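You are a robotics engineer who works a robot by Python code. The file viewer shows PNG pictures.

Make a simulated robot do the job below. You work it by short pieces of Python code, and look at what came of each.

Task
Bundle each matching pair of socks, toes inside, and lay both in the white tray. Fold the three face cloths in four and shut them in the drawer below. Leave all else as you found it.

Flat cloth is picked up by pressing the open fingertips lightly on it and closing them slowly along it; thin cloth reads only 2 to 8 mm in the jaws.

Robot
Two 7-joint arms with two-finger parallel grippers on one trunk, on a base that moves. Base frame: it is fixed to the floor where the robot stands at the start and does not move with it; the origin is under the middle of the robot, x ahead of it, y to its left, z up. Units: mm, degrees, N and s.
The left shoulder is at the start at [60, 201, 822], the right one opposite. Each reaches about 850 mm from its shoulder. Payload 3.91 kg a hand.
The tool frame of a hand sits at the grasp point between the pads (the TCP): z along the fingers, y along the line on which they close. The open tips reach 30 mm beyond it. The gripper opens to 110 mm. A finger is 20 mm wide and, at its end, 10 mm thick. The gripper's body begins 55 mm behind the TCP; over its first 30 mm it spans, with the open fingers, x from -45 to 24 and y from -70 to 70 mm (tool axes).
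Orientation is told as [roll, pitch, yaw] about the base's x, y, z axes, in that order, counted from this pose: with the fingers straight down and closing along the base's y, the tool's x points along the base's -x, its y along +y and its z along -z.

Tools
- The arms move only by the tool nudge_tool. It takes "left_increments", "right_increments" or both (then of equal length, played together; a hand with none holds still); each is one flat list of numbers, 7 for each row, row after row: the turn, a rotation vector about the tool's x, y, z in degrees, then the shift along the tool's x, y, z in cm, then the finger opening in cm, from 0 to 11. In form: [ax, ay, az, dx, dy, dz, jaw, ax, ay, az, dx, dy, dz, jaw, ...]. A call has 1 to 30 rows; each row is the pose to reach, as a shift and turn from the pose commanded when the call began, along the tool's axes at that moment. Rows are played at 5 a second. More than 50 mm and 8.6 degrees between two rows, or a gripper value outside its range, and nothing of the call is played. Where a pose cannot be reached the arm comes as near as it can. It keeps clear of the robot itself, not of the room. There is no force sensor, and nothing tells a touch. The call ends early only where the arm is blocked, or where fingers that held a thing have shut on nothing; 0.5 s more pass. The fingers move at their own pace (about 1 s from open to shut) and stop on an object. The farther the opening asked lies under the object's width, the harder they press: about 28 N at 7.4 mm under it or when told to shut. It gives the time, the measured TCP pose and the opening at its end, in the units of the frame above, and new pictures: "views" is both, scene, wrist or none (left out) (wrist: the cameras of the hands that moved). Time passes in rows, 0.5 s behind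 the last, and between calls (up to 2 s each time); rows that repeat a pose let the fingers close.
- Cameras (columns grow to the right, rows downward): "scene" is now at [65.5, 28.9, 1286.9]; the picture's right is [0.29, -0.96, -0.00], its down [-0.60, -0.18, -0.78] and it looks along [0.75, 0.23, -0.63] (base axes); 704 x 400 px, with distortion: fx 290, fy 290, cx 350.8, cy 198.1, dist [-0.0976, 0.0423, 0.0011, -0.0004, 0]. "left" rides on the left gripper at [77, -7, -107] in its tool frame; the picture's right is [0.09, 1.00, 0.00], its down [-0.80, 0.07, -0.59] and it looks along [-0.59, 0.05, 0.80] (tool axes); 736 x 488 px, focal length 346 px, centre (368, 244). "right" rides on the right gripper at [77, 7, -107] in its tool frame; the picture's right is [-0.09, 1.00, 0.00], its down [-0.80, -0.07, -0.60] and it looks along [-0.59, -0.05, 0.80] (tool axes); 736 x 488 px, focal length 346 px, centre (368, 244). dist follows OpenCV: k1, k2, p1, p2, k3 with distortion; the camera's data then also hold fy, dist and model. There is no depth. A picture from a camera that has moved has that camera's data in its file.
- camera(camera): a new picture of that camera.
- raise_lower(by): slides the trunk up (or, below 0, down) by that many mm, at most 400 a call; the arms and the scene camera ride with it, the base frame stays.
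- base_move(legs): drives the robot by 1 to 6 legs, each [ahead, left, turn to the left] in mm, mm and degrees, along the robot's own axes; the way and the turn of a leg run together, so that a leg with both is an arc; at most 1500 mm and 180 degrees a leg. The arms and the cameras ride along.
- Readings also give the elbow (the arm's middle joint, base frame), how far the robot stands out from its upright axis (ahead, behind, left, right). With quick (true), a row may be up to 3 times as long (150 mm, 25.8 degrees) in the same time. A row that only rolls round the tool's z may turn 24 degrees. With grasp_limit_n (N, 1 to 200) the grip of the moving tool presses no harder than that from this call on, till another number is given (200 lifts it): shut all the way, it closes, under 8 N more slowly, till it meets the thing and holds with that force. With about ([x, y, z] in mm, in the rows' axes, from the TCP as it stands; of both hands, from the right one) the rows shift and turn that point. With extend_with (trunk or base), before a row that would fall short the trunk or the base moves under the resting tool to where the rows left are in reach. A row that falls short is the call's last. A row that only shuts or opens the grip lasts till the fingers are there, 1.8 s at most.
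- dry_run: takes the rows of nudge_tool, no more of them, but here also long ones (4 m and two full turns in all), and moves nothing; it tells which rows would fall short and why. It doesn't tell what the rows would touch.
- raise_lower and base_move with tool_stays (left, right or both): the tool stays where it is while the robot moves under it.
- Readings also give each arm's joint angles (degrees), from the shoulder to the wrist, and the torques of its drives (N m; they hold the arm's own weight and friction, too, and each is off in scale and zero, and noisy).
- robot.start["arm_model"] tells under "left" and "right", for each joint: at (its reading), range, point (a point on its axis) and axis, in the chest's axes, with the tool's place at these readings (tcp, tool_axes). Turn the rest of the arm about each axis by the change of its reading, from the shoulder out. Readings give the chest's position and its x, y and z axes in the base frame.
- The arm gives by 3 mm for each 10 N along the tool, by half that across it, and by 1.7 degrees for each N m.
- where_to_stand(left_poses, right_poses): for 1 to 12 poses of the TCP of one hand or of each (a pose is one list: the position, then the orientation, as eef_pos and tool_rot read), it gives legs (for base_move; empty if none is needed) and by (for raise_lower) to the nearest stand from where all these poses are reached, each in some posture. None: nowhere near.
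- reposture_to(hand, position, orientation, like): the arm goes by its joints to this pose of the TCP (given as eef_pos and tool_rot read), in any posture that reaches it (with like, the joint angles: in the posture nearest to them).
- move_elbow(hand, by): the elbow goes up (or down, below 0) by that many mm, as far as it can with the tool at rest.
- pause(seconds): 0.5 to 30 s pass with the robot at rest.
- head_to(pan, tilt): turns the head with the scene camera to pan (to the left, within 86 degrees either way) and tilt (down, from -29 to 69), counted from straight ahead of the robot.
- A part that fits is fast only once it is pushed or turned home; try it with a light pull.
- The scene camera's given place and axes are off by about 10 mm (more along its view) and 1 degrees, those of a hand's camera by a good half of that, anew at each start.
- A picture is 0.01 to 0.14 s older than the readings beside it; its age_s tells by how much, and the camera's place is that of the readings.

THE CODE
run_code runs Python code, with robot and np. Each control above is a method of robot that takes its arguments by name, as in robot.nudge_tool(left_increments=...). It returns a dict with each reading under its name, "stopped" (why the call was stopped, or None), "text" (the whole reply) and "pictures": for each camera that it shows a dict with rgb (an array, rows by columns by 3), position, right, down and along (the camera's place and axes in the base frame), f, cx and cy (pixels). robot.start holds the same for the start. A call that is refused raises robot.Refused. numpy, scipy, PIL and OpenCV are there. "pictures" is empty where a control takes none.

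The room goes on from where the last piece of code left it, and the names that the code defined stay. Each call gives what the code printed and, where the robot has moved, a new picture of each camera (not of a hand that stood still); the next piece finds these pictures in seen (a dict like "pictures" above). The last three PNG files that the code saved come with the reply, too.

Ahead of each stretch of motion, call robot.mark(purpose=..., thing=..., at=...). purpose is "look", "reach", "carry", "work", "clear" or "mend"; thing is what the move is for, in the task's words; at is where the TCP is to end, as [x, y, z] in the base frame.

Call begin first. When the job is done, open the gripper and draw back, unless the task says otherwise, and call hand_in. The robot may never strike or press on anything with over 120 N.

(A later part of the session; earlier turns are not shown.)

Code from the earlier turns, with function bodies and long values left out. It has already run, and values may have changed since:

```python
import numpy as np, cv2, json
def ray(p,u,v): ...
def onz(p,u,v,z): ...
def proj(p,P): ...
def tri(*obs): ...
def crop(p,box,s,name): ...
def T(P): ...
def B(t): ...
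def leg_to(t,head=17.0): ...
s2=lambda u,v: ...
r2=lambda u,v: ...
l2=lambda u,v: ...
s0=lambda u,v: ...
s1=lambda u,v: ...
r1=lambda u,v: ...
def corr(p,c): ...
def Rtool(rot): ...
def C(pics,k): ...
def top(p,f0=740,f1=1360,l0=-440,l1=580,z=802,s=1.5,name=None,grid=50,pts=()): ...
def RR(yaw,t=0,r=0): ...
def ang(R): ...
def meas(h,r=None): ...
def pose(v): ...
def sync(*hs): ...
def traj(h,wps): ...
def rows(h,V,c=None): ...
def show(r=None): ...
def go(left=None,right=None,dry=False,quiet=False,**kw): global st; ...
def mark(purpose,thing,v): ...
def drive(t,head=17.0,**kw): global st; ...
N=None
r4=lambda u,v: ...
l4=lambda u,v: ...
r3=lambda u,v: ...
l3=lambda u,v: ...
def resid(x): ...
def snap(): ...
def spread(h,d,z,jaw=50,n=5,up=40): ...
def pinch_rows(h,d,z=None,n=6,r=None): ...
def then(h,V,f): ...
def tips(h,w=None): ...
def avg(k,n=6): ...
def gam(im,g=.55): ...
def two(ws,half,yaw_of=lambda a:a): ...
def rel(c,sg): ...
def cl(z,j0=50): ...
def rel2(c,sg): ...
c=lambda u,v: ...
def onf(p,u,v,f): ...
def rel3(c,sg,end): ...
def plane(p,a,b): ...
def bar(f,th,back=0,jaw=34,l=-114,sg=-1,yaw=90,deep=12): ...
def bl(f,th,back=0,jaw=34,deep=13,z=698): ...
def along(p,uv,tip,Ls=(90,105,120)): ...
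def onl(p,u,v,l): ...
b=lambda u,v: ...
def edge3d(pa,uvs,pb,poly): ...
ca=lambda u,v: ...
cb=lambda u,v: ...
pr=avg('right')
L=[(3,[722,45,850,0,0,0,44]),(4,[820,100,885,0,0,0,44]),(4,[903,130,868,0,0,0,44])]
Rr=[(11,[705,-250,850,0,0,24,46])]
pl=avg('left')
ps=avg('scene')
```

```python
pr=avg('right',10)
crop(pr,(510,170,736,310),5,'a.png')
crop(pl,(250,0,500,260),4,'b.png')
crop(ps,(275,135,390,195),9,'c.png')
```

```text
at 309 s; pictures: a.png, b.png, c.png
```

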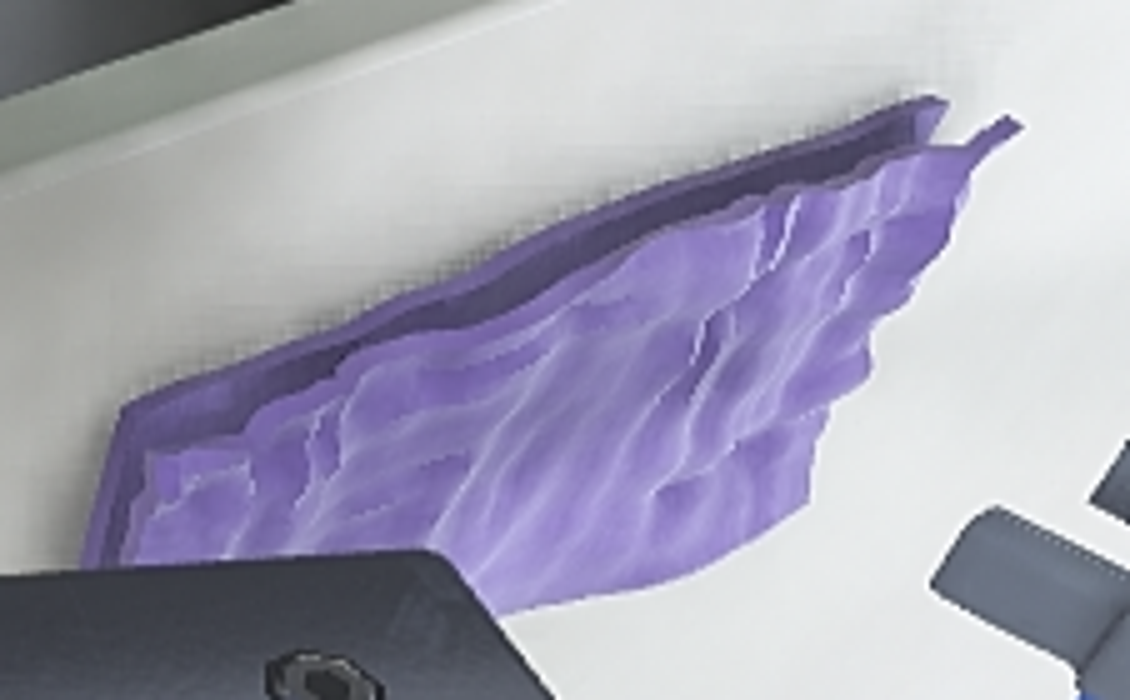

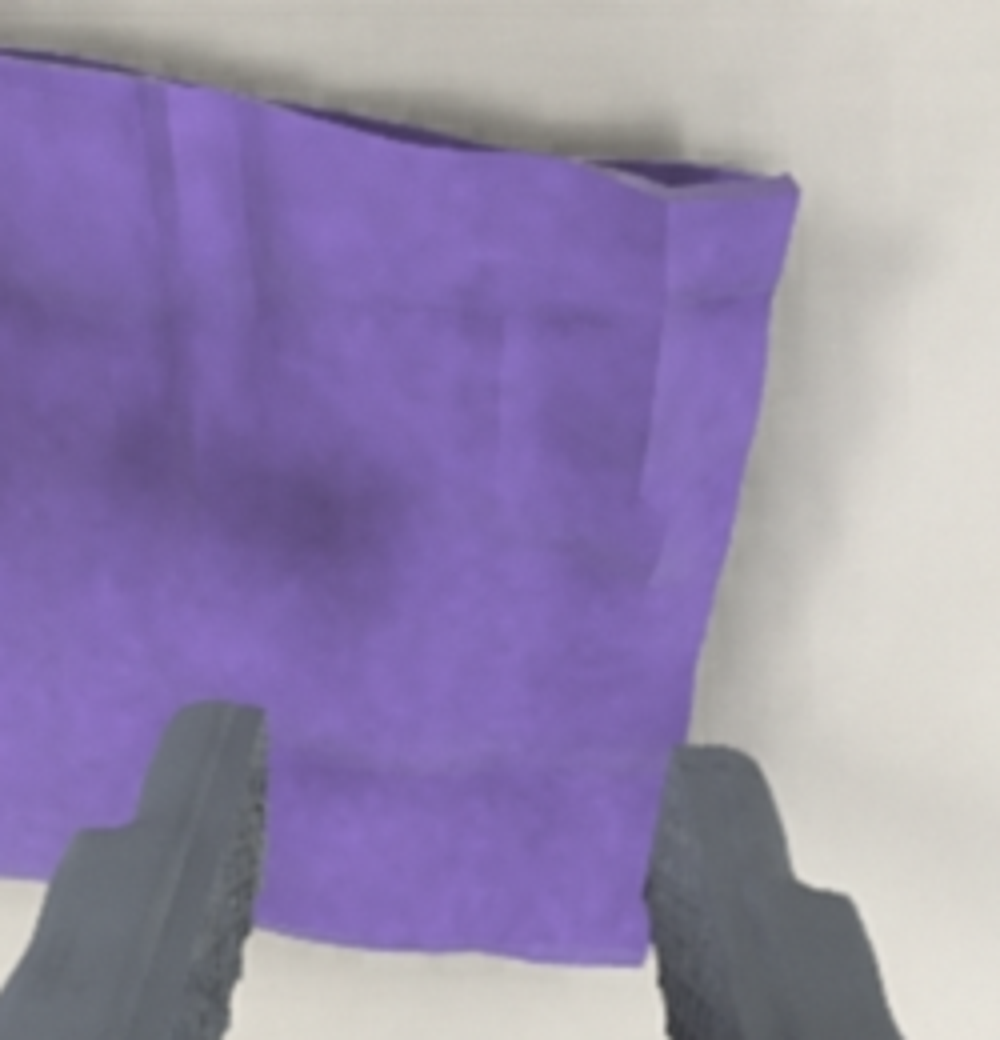

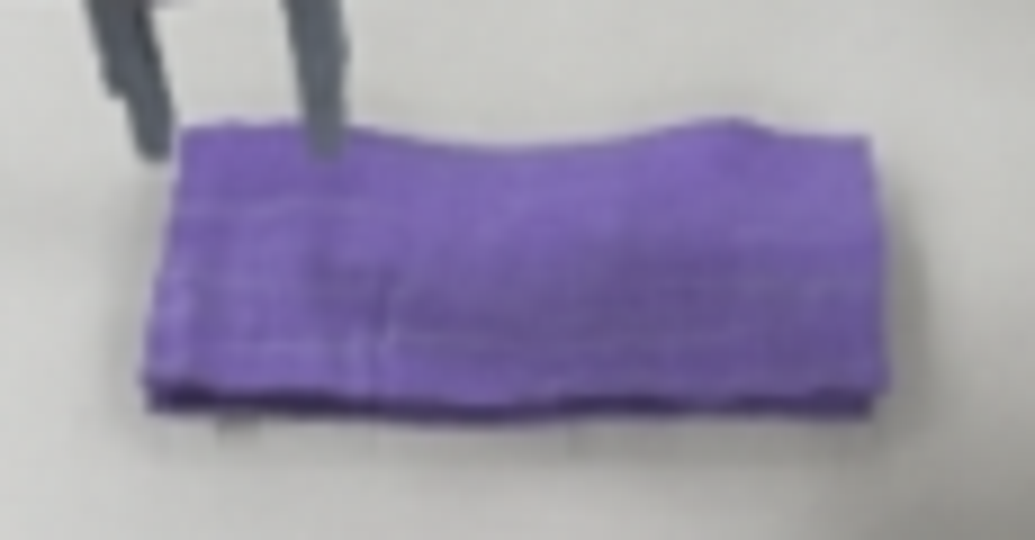

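```python
mark('reach','purple face cloth',[901,-44,838])
go(left=[(4,[902,10,858,0,0,0,42]),(3,[901,-44,838,0,0,0,42])])
pl=avg('left');pr=avg('right')
top(pl,820,990,-130,60,z=809,s=5,name='a.png',grid=10,pts=tips('left'))
crop(pr,(490,170,736,310),4.5,'b.png')
```

```text
t 311.1 stopped None chest z 1021.6
  left [900.9 -44.1 837.8  -0.1  -0.    0.1  43.6] err [-0.1 -0.1 -0.2] q [-19, 78, 9, 31, -28, 80, 28] tq [-5.94, -20.59, 1.2, -5.9, 0.12, -0.11]
  right [ 704.6 -250.6  850.3    0.    -0.1   24.1   45.5] err [-0.4 -0.6  0.3] q [28, 31, 18, 102, -7, 49, -7] tq [-3.12, -13.57, 1.53, -5.89, 0.38, 0.01]
at 311 s; pictures: scene, left, a.png, b.png
```

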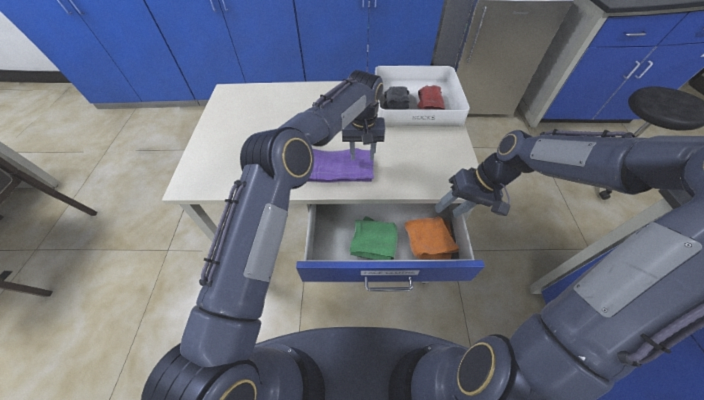

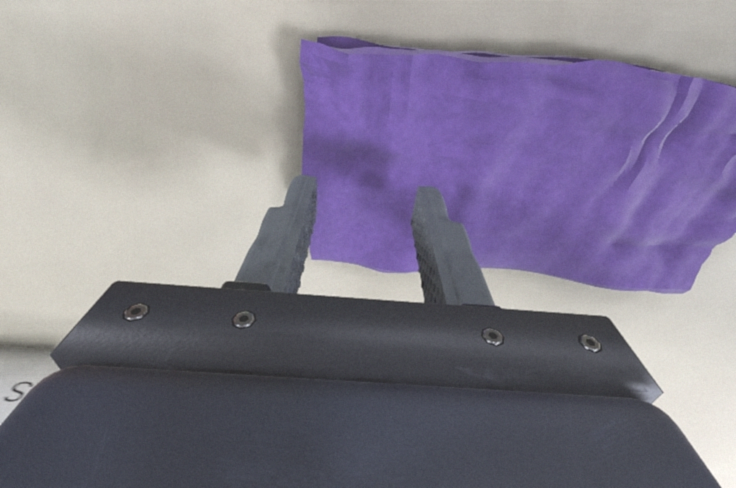

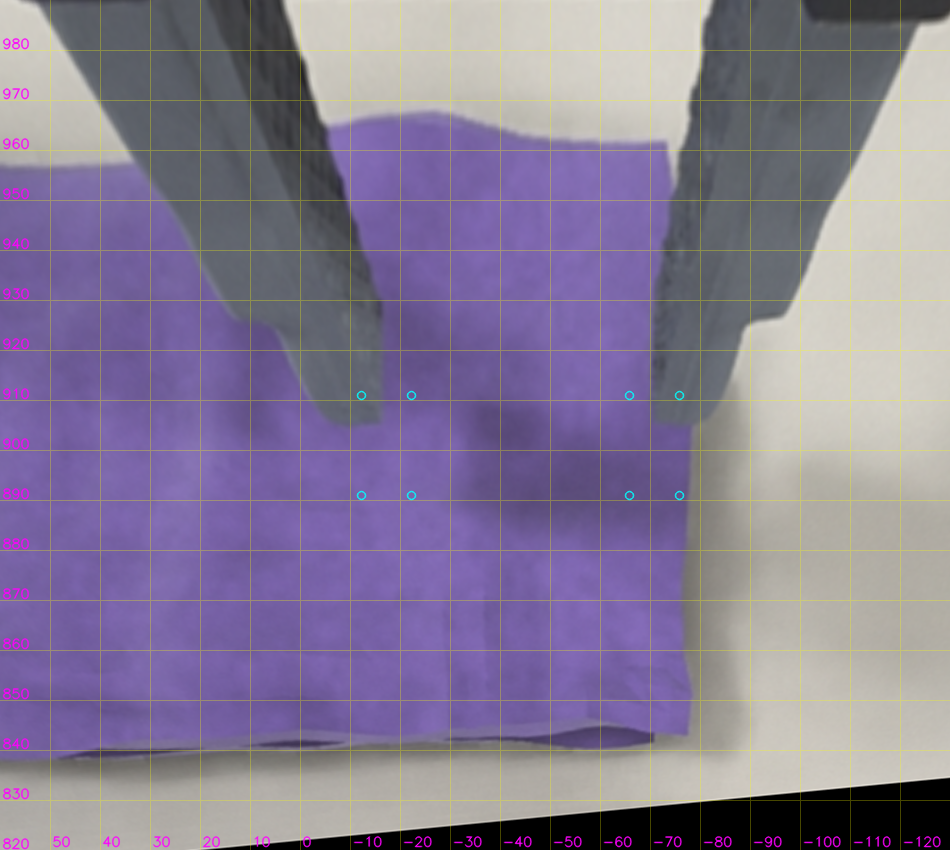

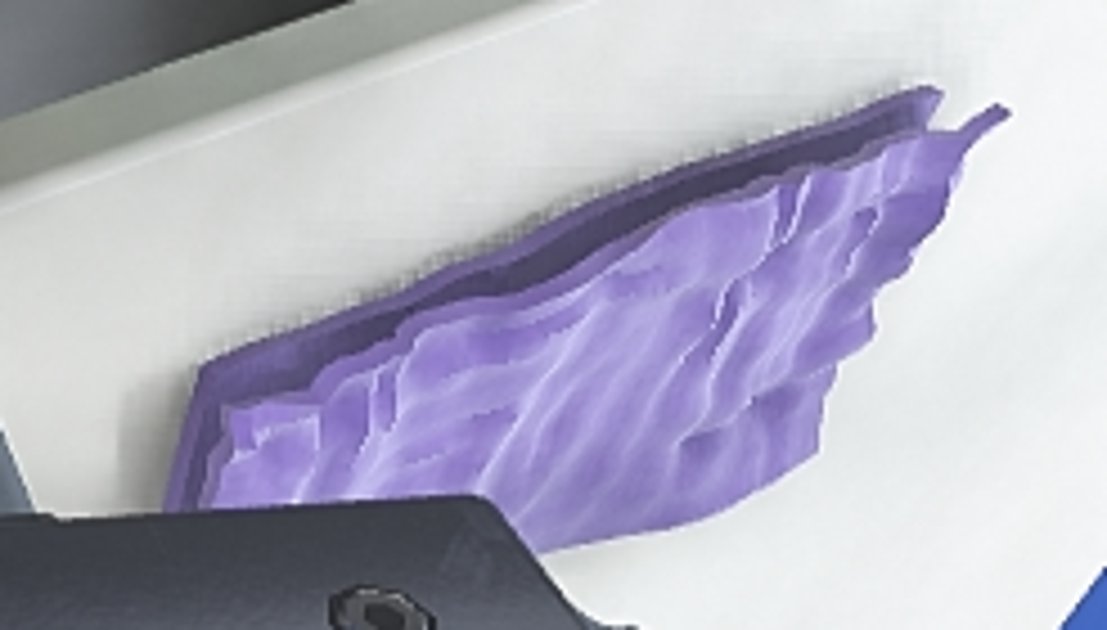

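```python
mark('reach','purple face cloth',[902,-42,804])
go(left=[(2,[902,-42,811,0,0,0,44]),(2,[902,-42,804,0,0,0,44])]+cl(804,44),quiet=True); show()
mark('carry','purple face cloth',[898,-36,850])
go(left=[(4,[898,-36,850,0,0,0,0])])
pl=avg('left');pr=avg('right')
crop(pr,(490,150,736,330),4.5,'b.png')
```

```text
t 318.1 stopped None chest z 1021.6
  left [902.9 -42.  807.5   0.1  -0.   -0.1   7.3] err [0.9 0.  3.5] q [-18, 80, 8, 31, -28, 77, 28] tq [-4.58, -17.03, 0.52, -3.66, -0.06, 0.01]
  right [ 704.6 -250.6  850.4    0.    -0.1   24.1   45.5] err [-0.4 -0.6  0.4] q [28, 31, 18, 102, -7, 49, -7] tq [-3.42, -13.75, 2.22, -5.29, 0.38, -0.01]
t 319.4 stopped None chest z 1021.6
  left [898.3 -36.  850.1   0.1  -0.3   0.1   4.5] err [0.3 0.  0.1] q [-19, 76, 8, 33, -27, 81, 28] tq [-6.48, -20.35, 1.59, -5.55, 0.12, -0.16]
  right [ 704.7 -250.6  850.4    0.    -0.1   24.1   45.5] err [-0.3 -0.6  0.4] q [28, 31, 18, 102, -7, 49, -7] tq [-3.07, -13.17, 1.67, -5.89, 0.4, 0.01]
at 319 s; pictures: scene, left, b.png
```

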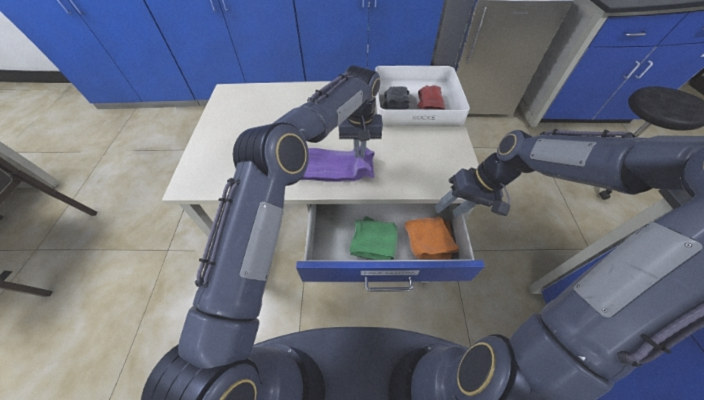

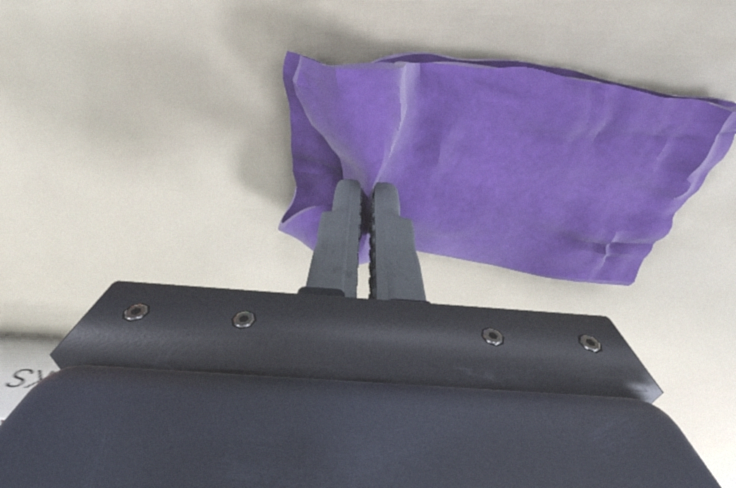

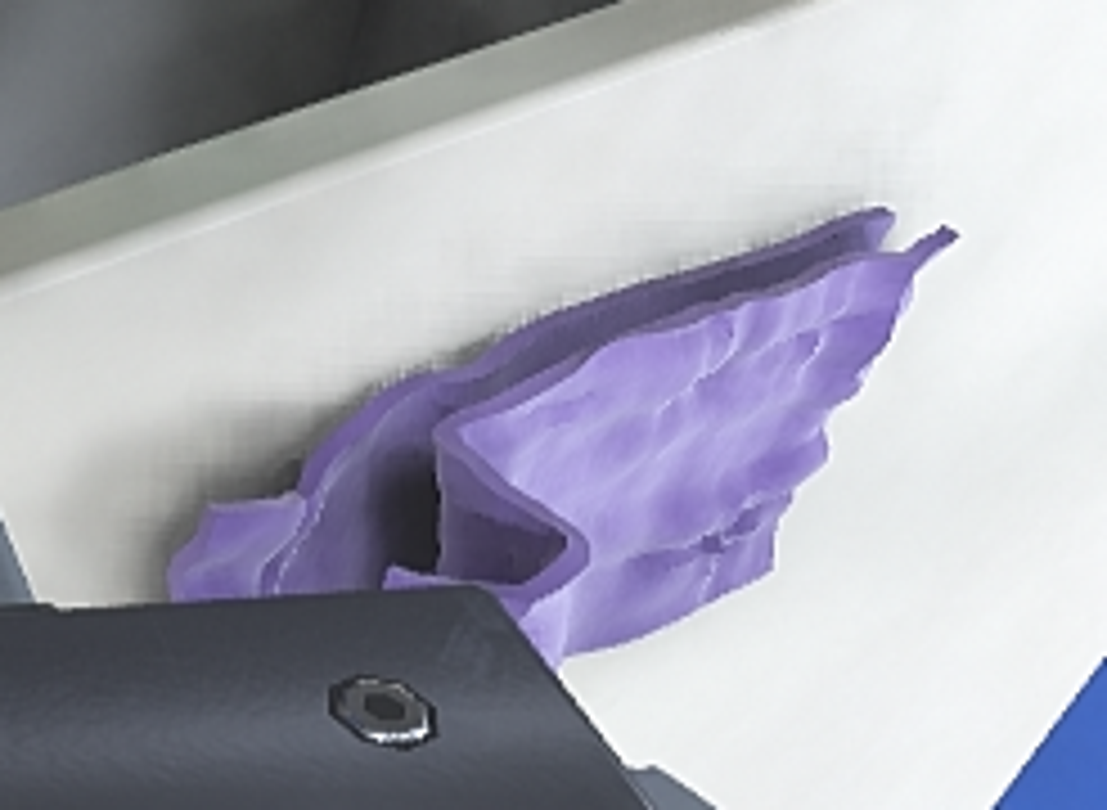

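```python
crop(pl,(250,20,480,300),4,'a.png')
ps=avg('scene');crop(ps,(295,130,395,195),10,'c.png')
top(pl,820,990,-130,170,z=806,s=3.6,name='b.png',grid=20)
```

```text
at 319 s; pictures: a.png, c.png, b.png
```

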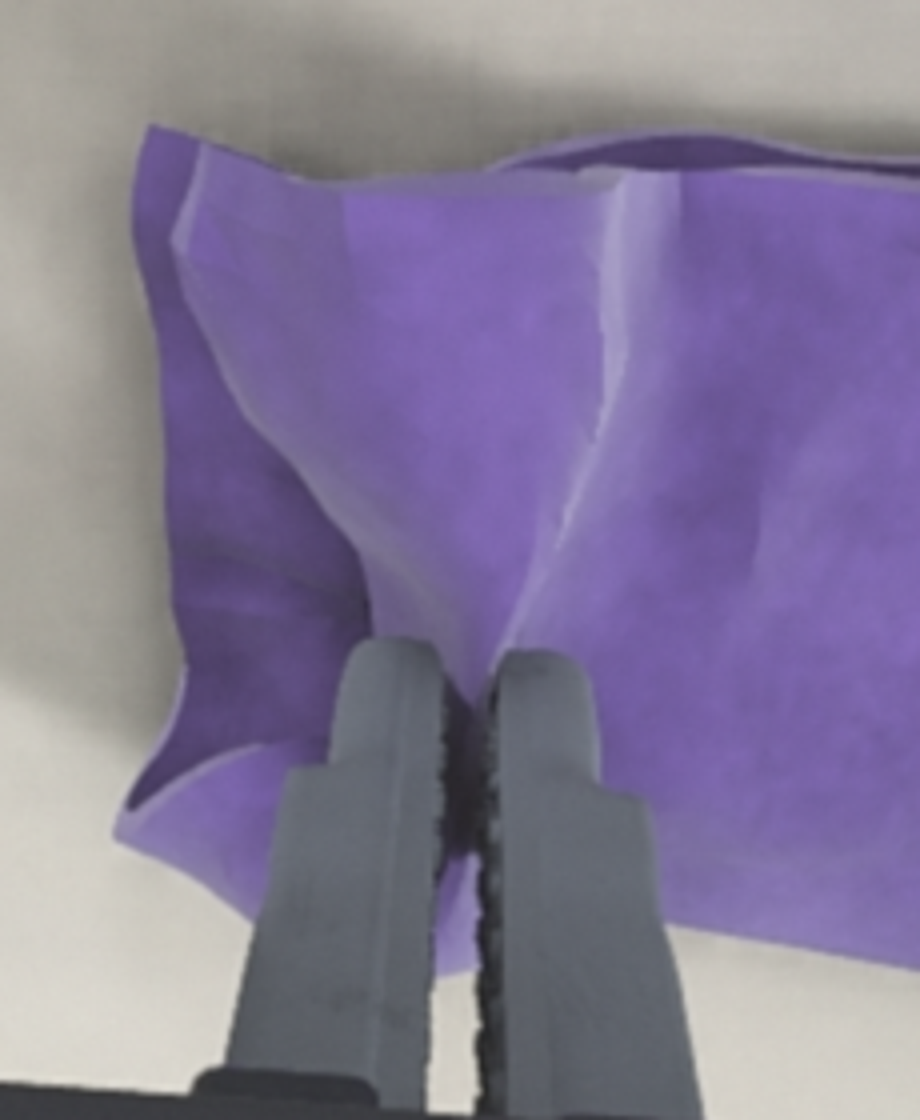

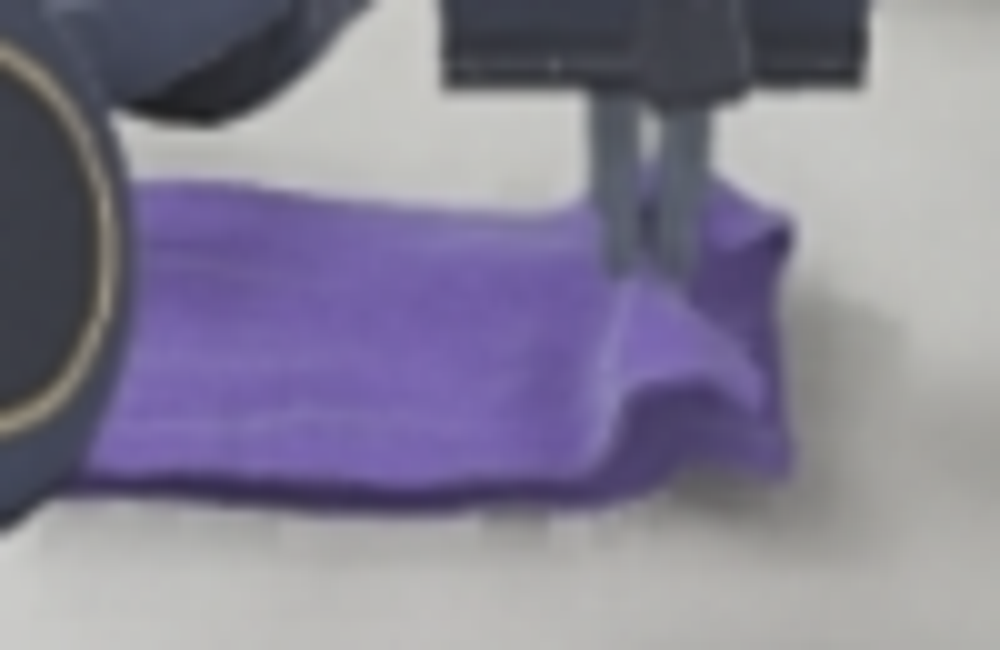

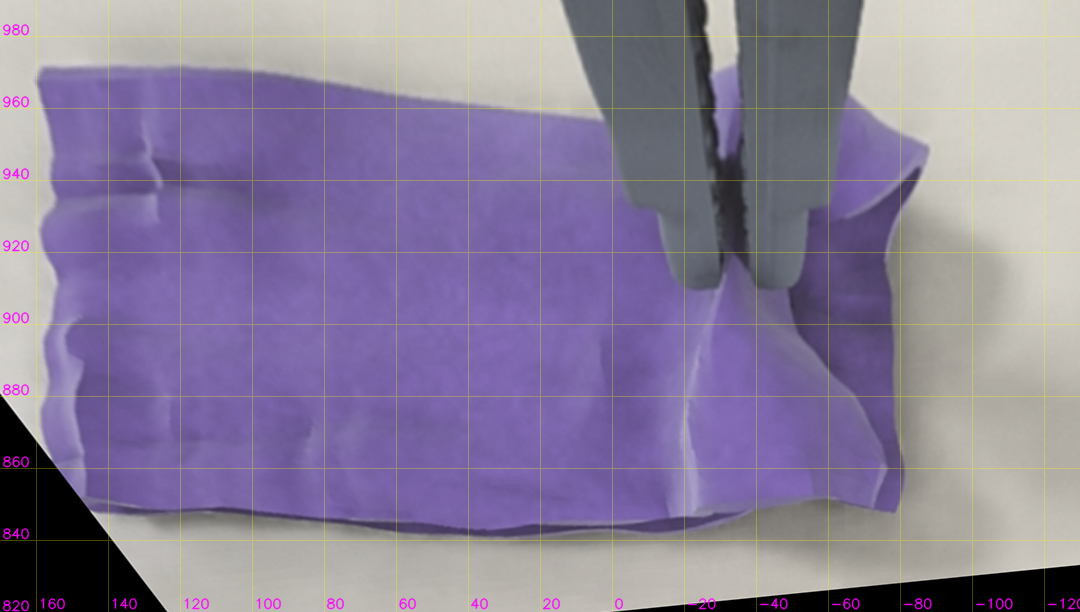

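```python
mark('mend','purple face cloth',[902,-56,828])
V=traj('left',[(3,[901,-39,812,0,0,0,0]),(1,[901,-39,808,0,0,0,0])])
V=then('left',V,lambda:spread('left',(0,-15),808,jaw=52,n=4,up=22))
print(np.round(V))
go(left=V)
pl=avg('left');pr=avg('right')
top(pl,820,990,-130,60,z=809,s=5,name='a.png',grid=10,pts=tips('left'))
crop(pr,(490,150,736,330),4.5,'b.png')
```

```text
[[899. -37. 841.   0.   0.   0.   0.]
 [900. -38. 824.   0.   0.   0.   0.]
 [901. -39. 812.   0.   0.   0.   0.]
 [901. -39. 808.   0.   0.   0.   0.]
 [901. -39. 808.   0.   0.   0.  18.]
 [901. -43. 808.   0.   0.   0.  29.]
 [901. -46. 808.   0.   0.   0.  40.]
 [901. -50. 808.   0.   0.   0.  52.]
 [901. -54. 808.   0.   0.   0.  52.]
 [901. -54. 811.   0.   0.   0.  52.]
 [901. -54. 820.   0.   0.   0.  52.]
 [901. -54. 830.   0.   0.   0.  52.]]
t 322.5 stopped None chest z 1021.6
  left [901.4 -53.8 830.5   0.2  -0.    0.3  51.7] err [0.4 0.2 0.5] q [-20, 80, 8, 28, -27, 81, 28] tq [-6.89, -20.66, 1.4, -5.56, 0.21, 0.02]
  right [ 704.6 -250.6  850.3    0.    -0.1   24.1   45.5] err [-0.4 -0.6  0.3] q [28, 31, 18, 102, -7, 49, -7] tq [-3.16, -13.06, 1.68, -5.87, 0.36, -0.04]
at 323 s; pictures: scene, left, a.png, b.png
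```

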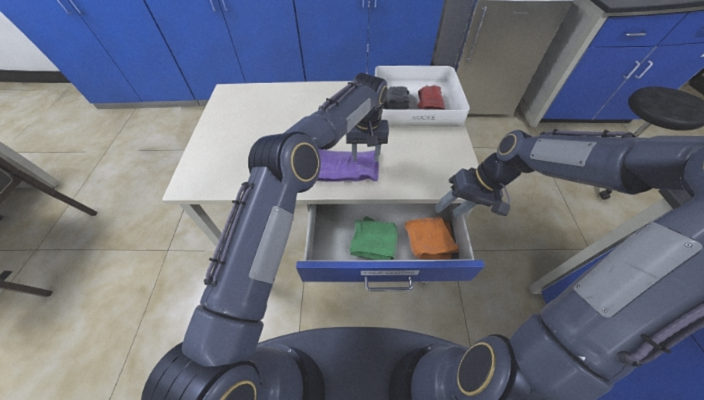

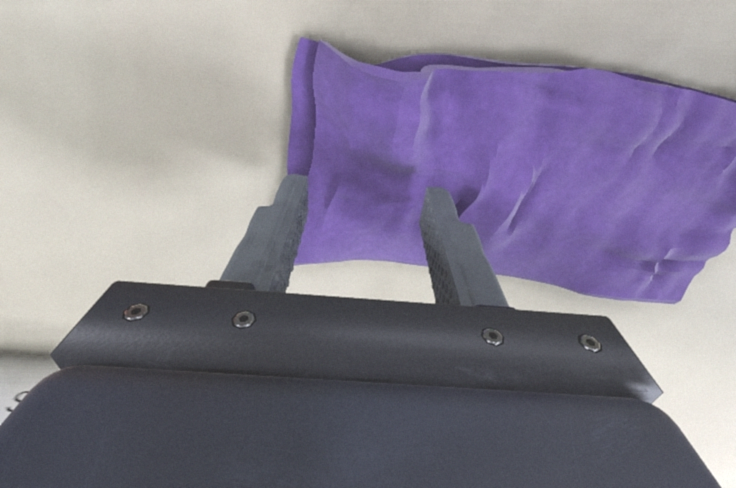

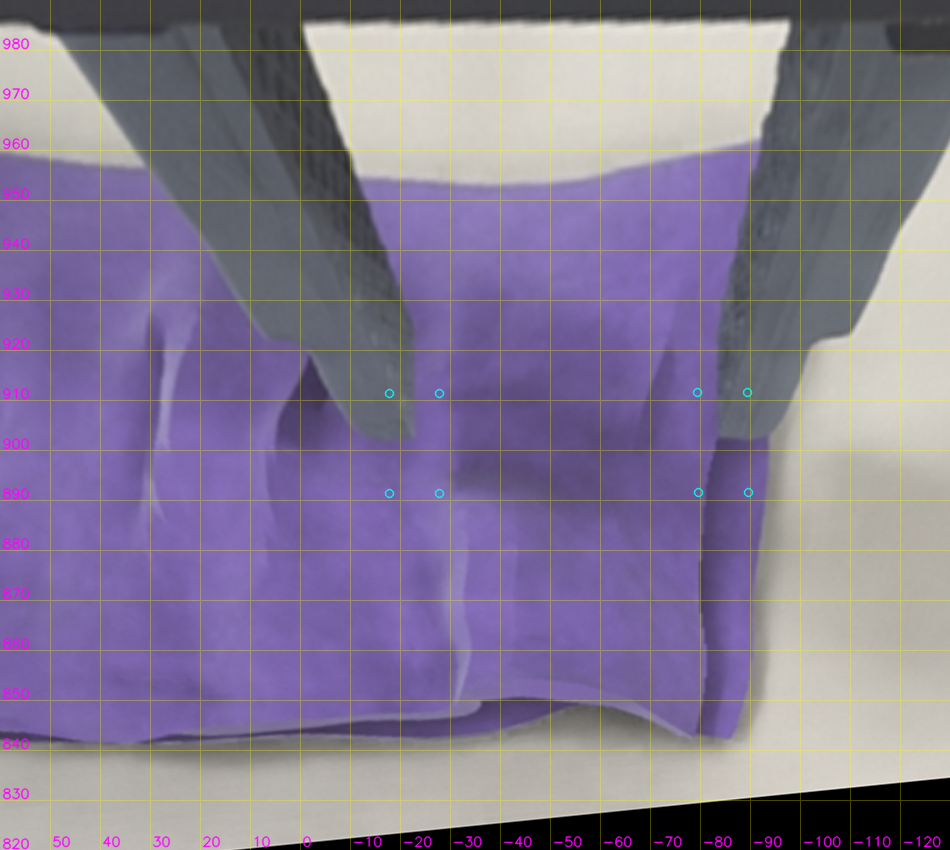

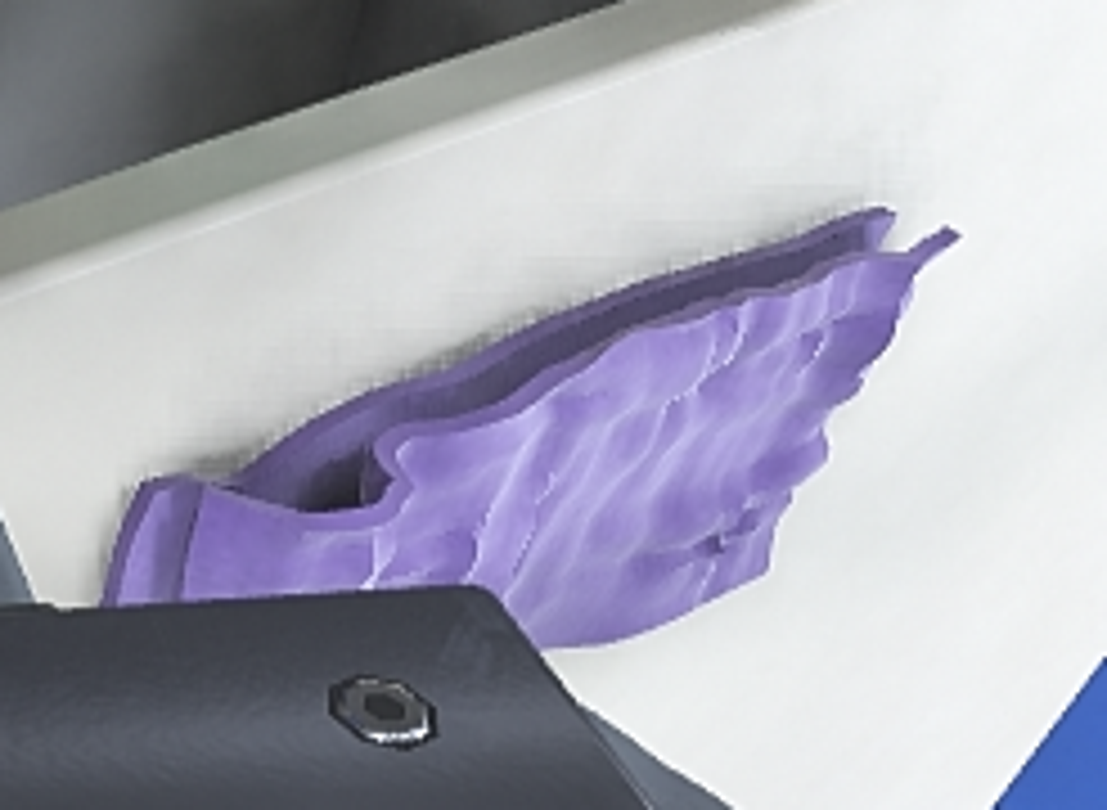

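```python
mark('mend','purple face cloth',[901,-66,802])
go(left=[(2,[900,-69,811,0,0,5,54]),(2,[900,-69,801.8,0,0,5,54]),(1,[N,N,801.8,N,N,5,40]),(1,[N,N,801.8,N,N,5,26]),(1,[N,N,802,N,N,5,12]),(1,[N,N,802,N,N,5,0])],quiet=True); show()
mark('carry','purple face cloth',[898,-58,850])
go(left=[(4,[898,-58,850,0,0,3,0])])
pl=avg('left');pr=avg('right')
crop(pr,(490,150,736,330),4.5,'b.png');crop(pl,(250,20,480,300),4,'a.png')
```

```text
t 327.4 stopped None chest z 1021.6
  left [900.9 -68.7 805.9   0.2   0.2   5.3   8.1] err [0.9 0.3 3.9] q [-23, 88, 5, 18, -28, 86, 29] tq [-4.71, -16.63, 0.72, -3.51, 0.46, -0.32]
  right [ 704.6 -250.6  850.3    0.1   -0.1   24.1   45.5] err [-0.4 -0.6  0.3] q [28, 31, 18, 102, -7, 49, -7] tq [-2.57, -13.79, 1.82, -5.34, 0.42, 0.02]
t 328.7 stopped None chest z 1021.6
  left [897.9 -58.1 849.9  -0.1  -0.1   3.    7.7] err [-0.1 -0.1 -0.1] q [-22, 80, 6, 25, -27, 86, 28] tq [-6.69, -20.89, 1.31, -6.37, 0.18, -0.08]
  right [ 704.6 -250.8  850.3    0.    -0.1   24.1   45.5] err [-0.4 -0.8  0.3] q [28, 31, 18, 102, -7, 49, -7] tq [-3.08, -13.11, 1.92, -5.54, 0.37, 0.01]
at 329 s; pictures: scene, left, b.png, a.png
```

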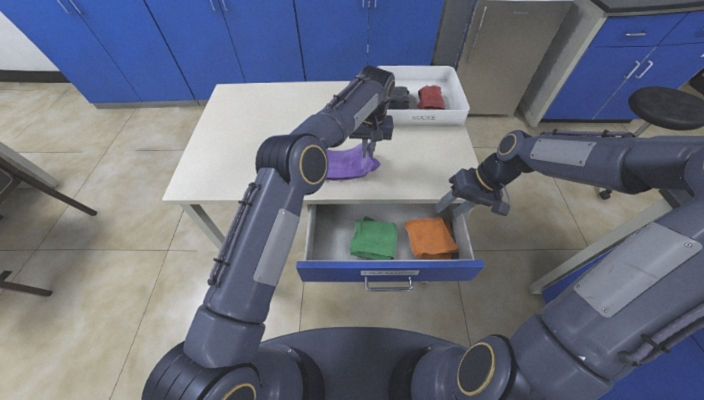

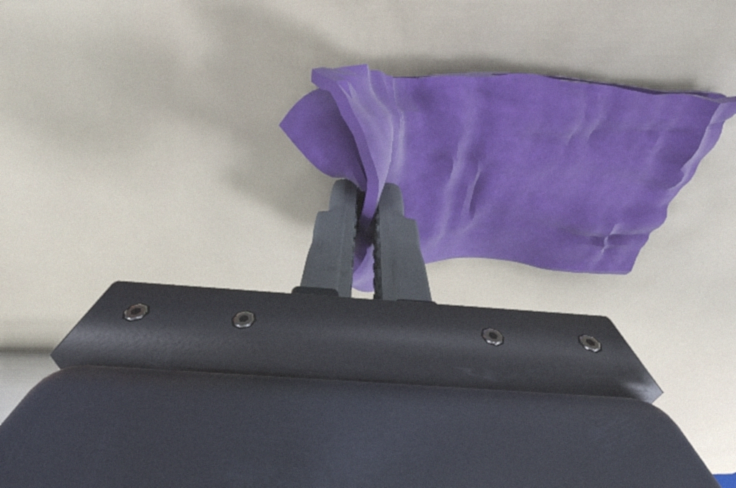

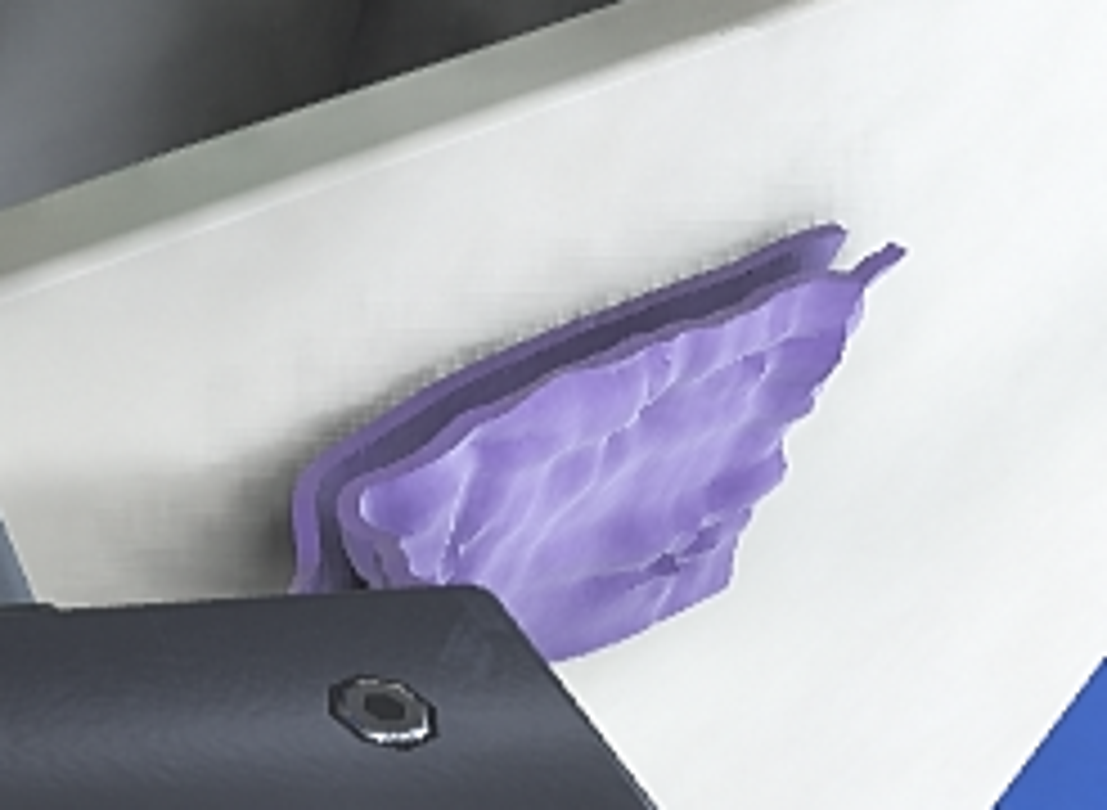

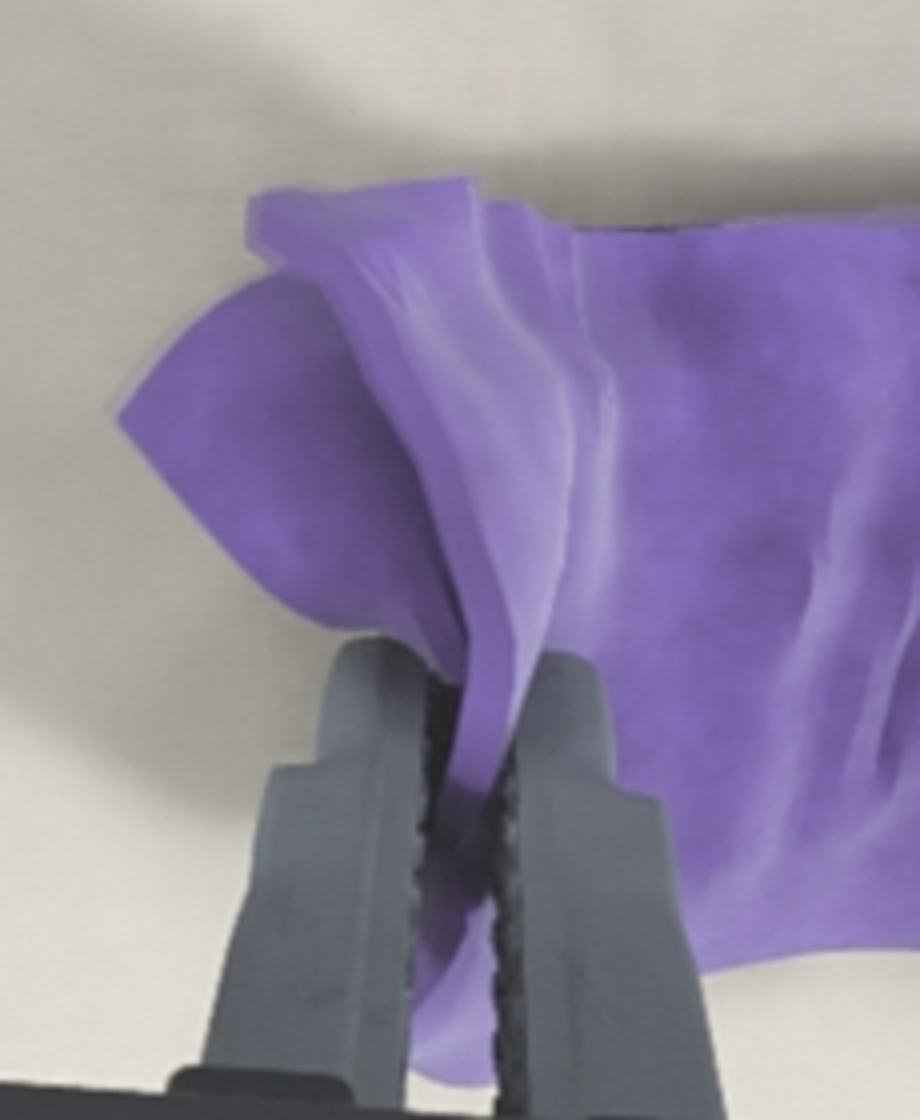

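```python
mark('carry','purple face cloth',[698,172,965])
L=[(5,[892,20,950,0,0,0,0]),(4,[862,90,1022,0,0,0,0]),(6,[735,160,1022,0,0,0,0]),(4,[698,172,965,0,0,0,0])]
go(left=L,dry=True)
go(left=L)
pl=avg('left');pr=avg('right');ps=avg('scene')
crop(pr,(440,0,736,330),3,'b.png');crop(ps,(220,90,400,290),5,'a.png')
```

```text
left 19 rows, max step [33.7  0.9]
every row is in reach
t 333.7 stopped None chest z 1021.4
  left [697.9 171.8 965.1   0.   -0.1  -0.1   7.7] err [-0.1 -0.2  0.1] q [-2, 20, 11, 99, -25, 67, 23] tq [-3.38, -10.38, 2.39, -5.55, 0.13, -0.03]
  right [ 704.7 -250.1  850.5    0.    -0.1   24.    45.5] err [-0.3 -0.1  0.5] q [28, 31, 18, 102, -7, 49, -7] tq [-3.07, -13.45, 1.89, -5.49, 0.49, -0.05]
at 335 s; pictures: scene, left, b.png, a.png
```

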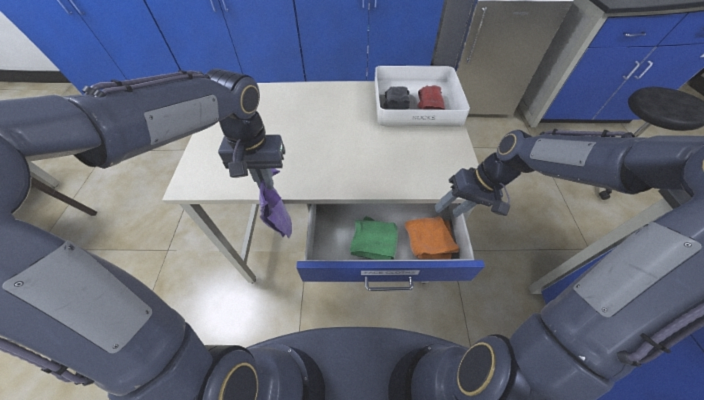

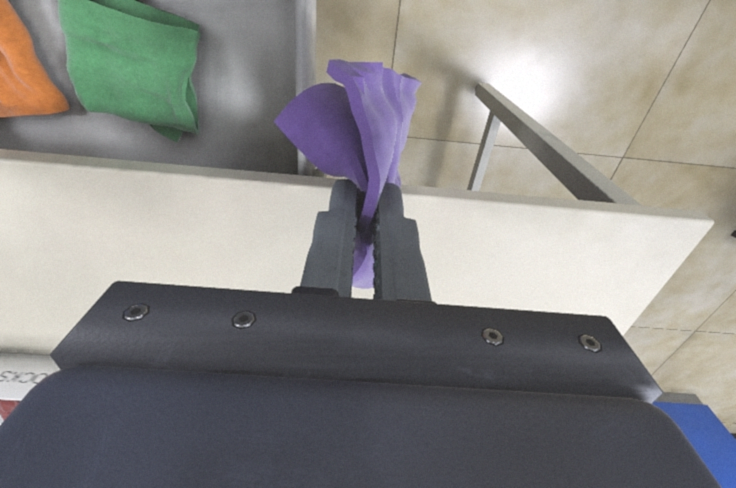

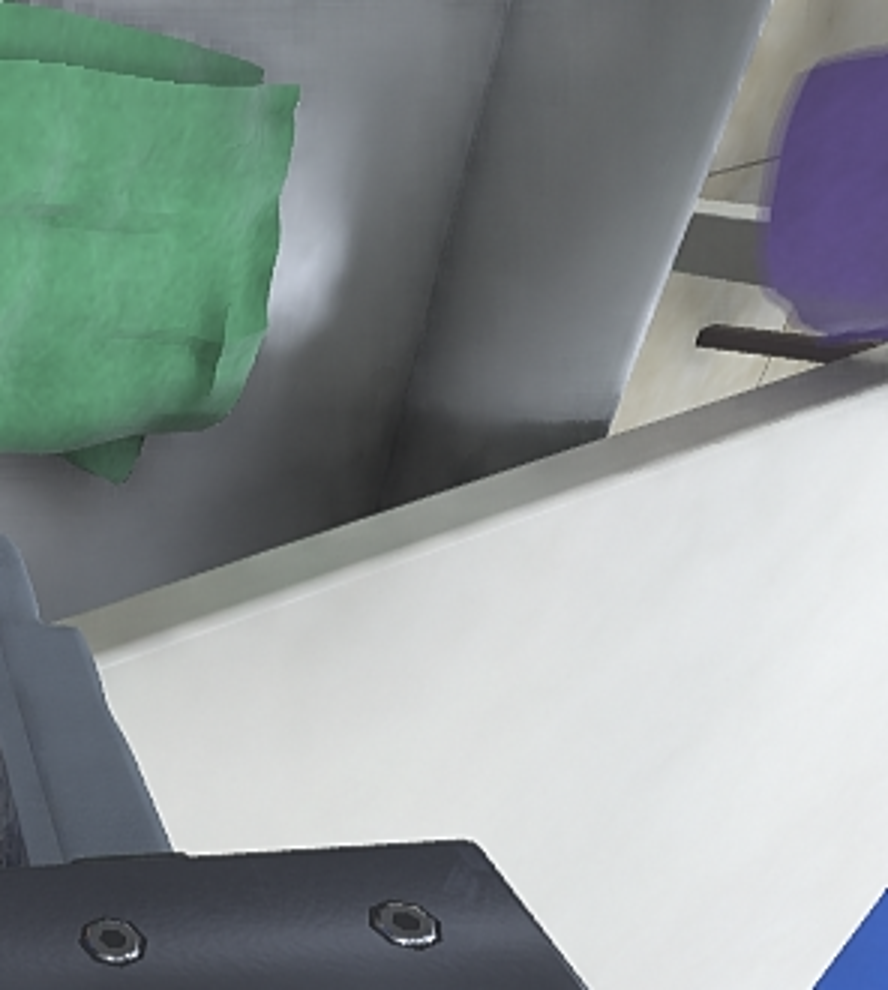

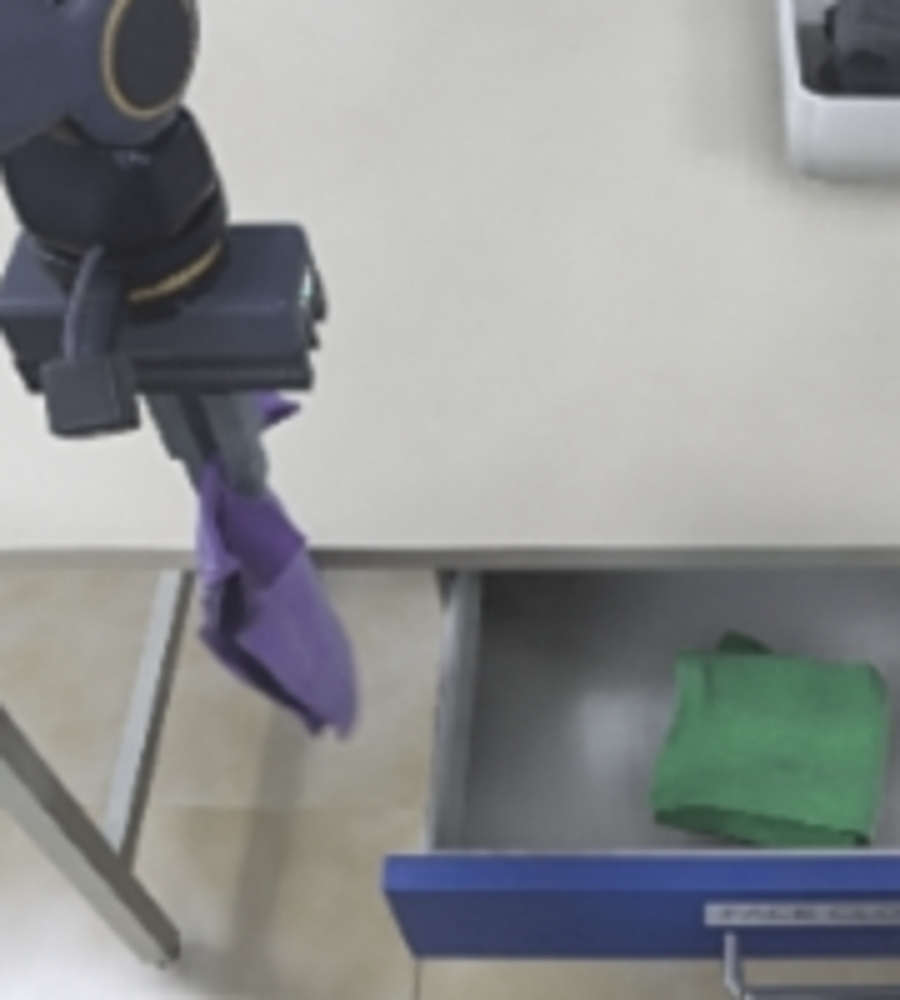

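```python
for u,v in ((805,72),(770,200),(768,280),(815,335)):
    print(T(onl(pr,440+u/3,v/3,170)))
for u,v in ((345,738),(315,732),(355,680)):
    print('s',T(onl(ps,220+u/5,90+v/5,170)))
X,e=tri((pr,440+805/3,72/3),(ps,220+345/5,90+738/5));print(T(X),e)
X,e=tri((pl,277,122),(ps,220+303/5,90+540/5));print('lower corner at hand',T(X),e)
X,e=tri((pl,328,65),(ps,220+240/5,90+575/5));print('top corner at hand',T(X),e)
```

```text
[707.  -38.4 740.9]
[743.4 -49.5 746.6]
[767.2 -56.8 756.4]
[781.  -61.  777.4]
s [724.4 -43.7 706.1]
s [695.8 -34.9 770.7]
s [763.7 -55.7 702.2]
[685.5 159.8 745.8] [0.5, 0.5]
lower corner at hand [666.3 133.3 963.6] [0.7, 0.7]
top corner at hand [642.4 153.9 972.3] [0.6, 0.6]
at 335 s; pictures: none, as the robot has not moved
```

```python
for u,v in ((805,72),(770,200),(768,280),(815,335)):
    print(onl(pr,440+u/3,v/3,165))
pr=avg('right',2)
crop(pr,(640,0,736,140),7,'b.png')
ps=avg('scene',8);crop(ps,(245,160,310,245),12,'a.png')
crop(avg('left'),(250,20,480,300),4,'c.png')
```

```text
[686.7 165.  743.5]
[724.3 165.  749.1]
[748.9 165.  758.8]
[763.3 165.  779.6]
at 336 s; pictures: b.png, a.png, c.png
```

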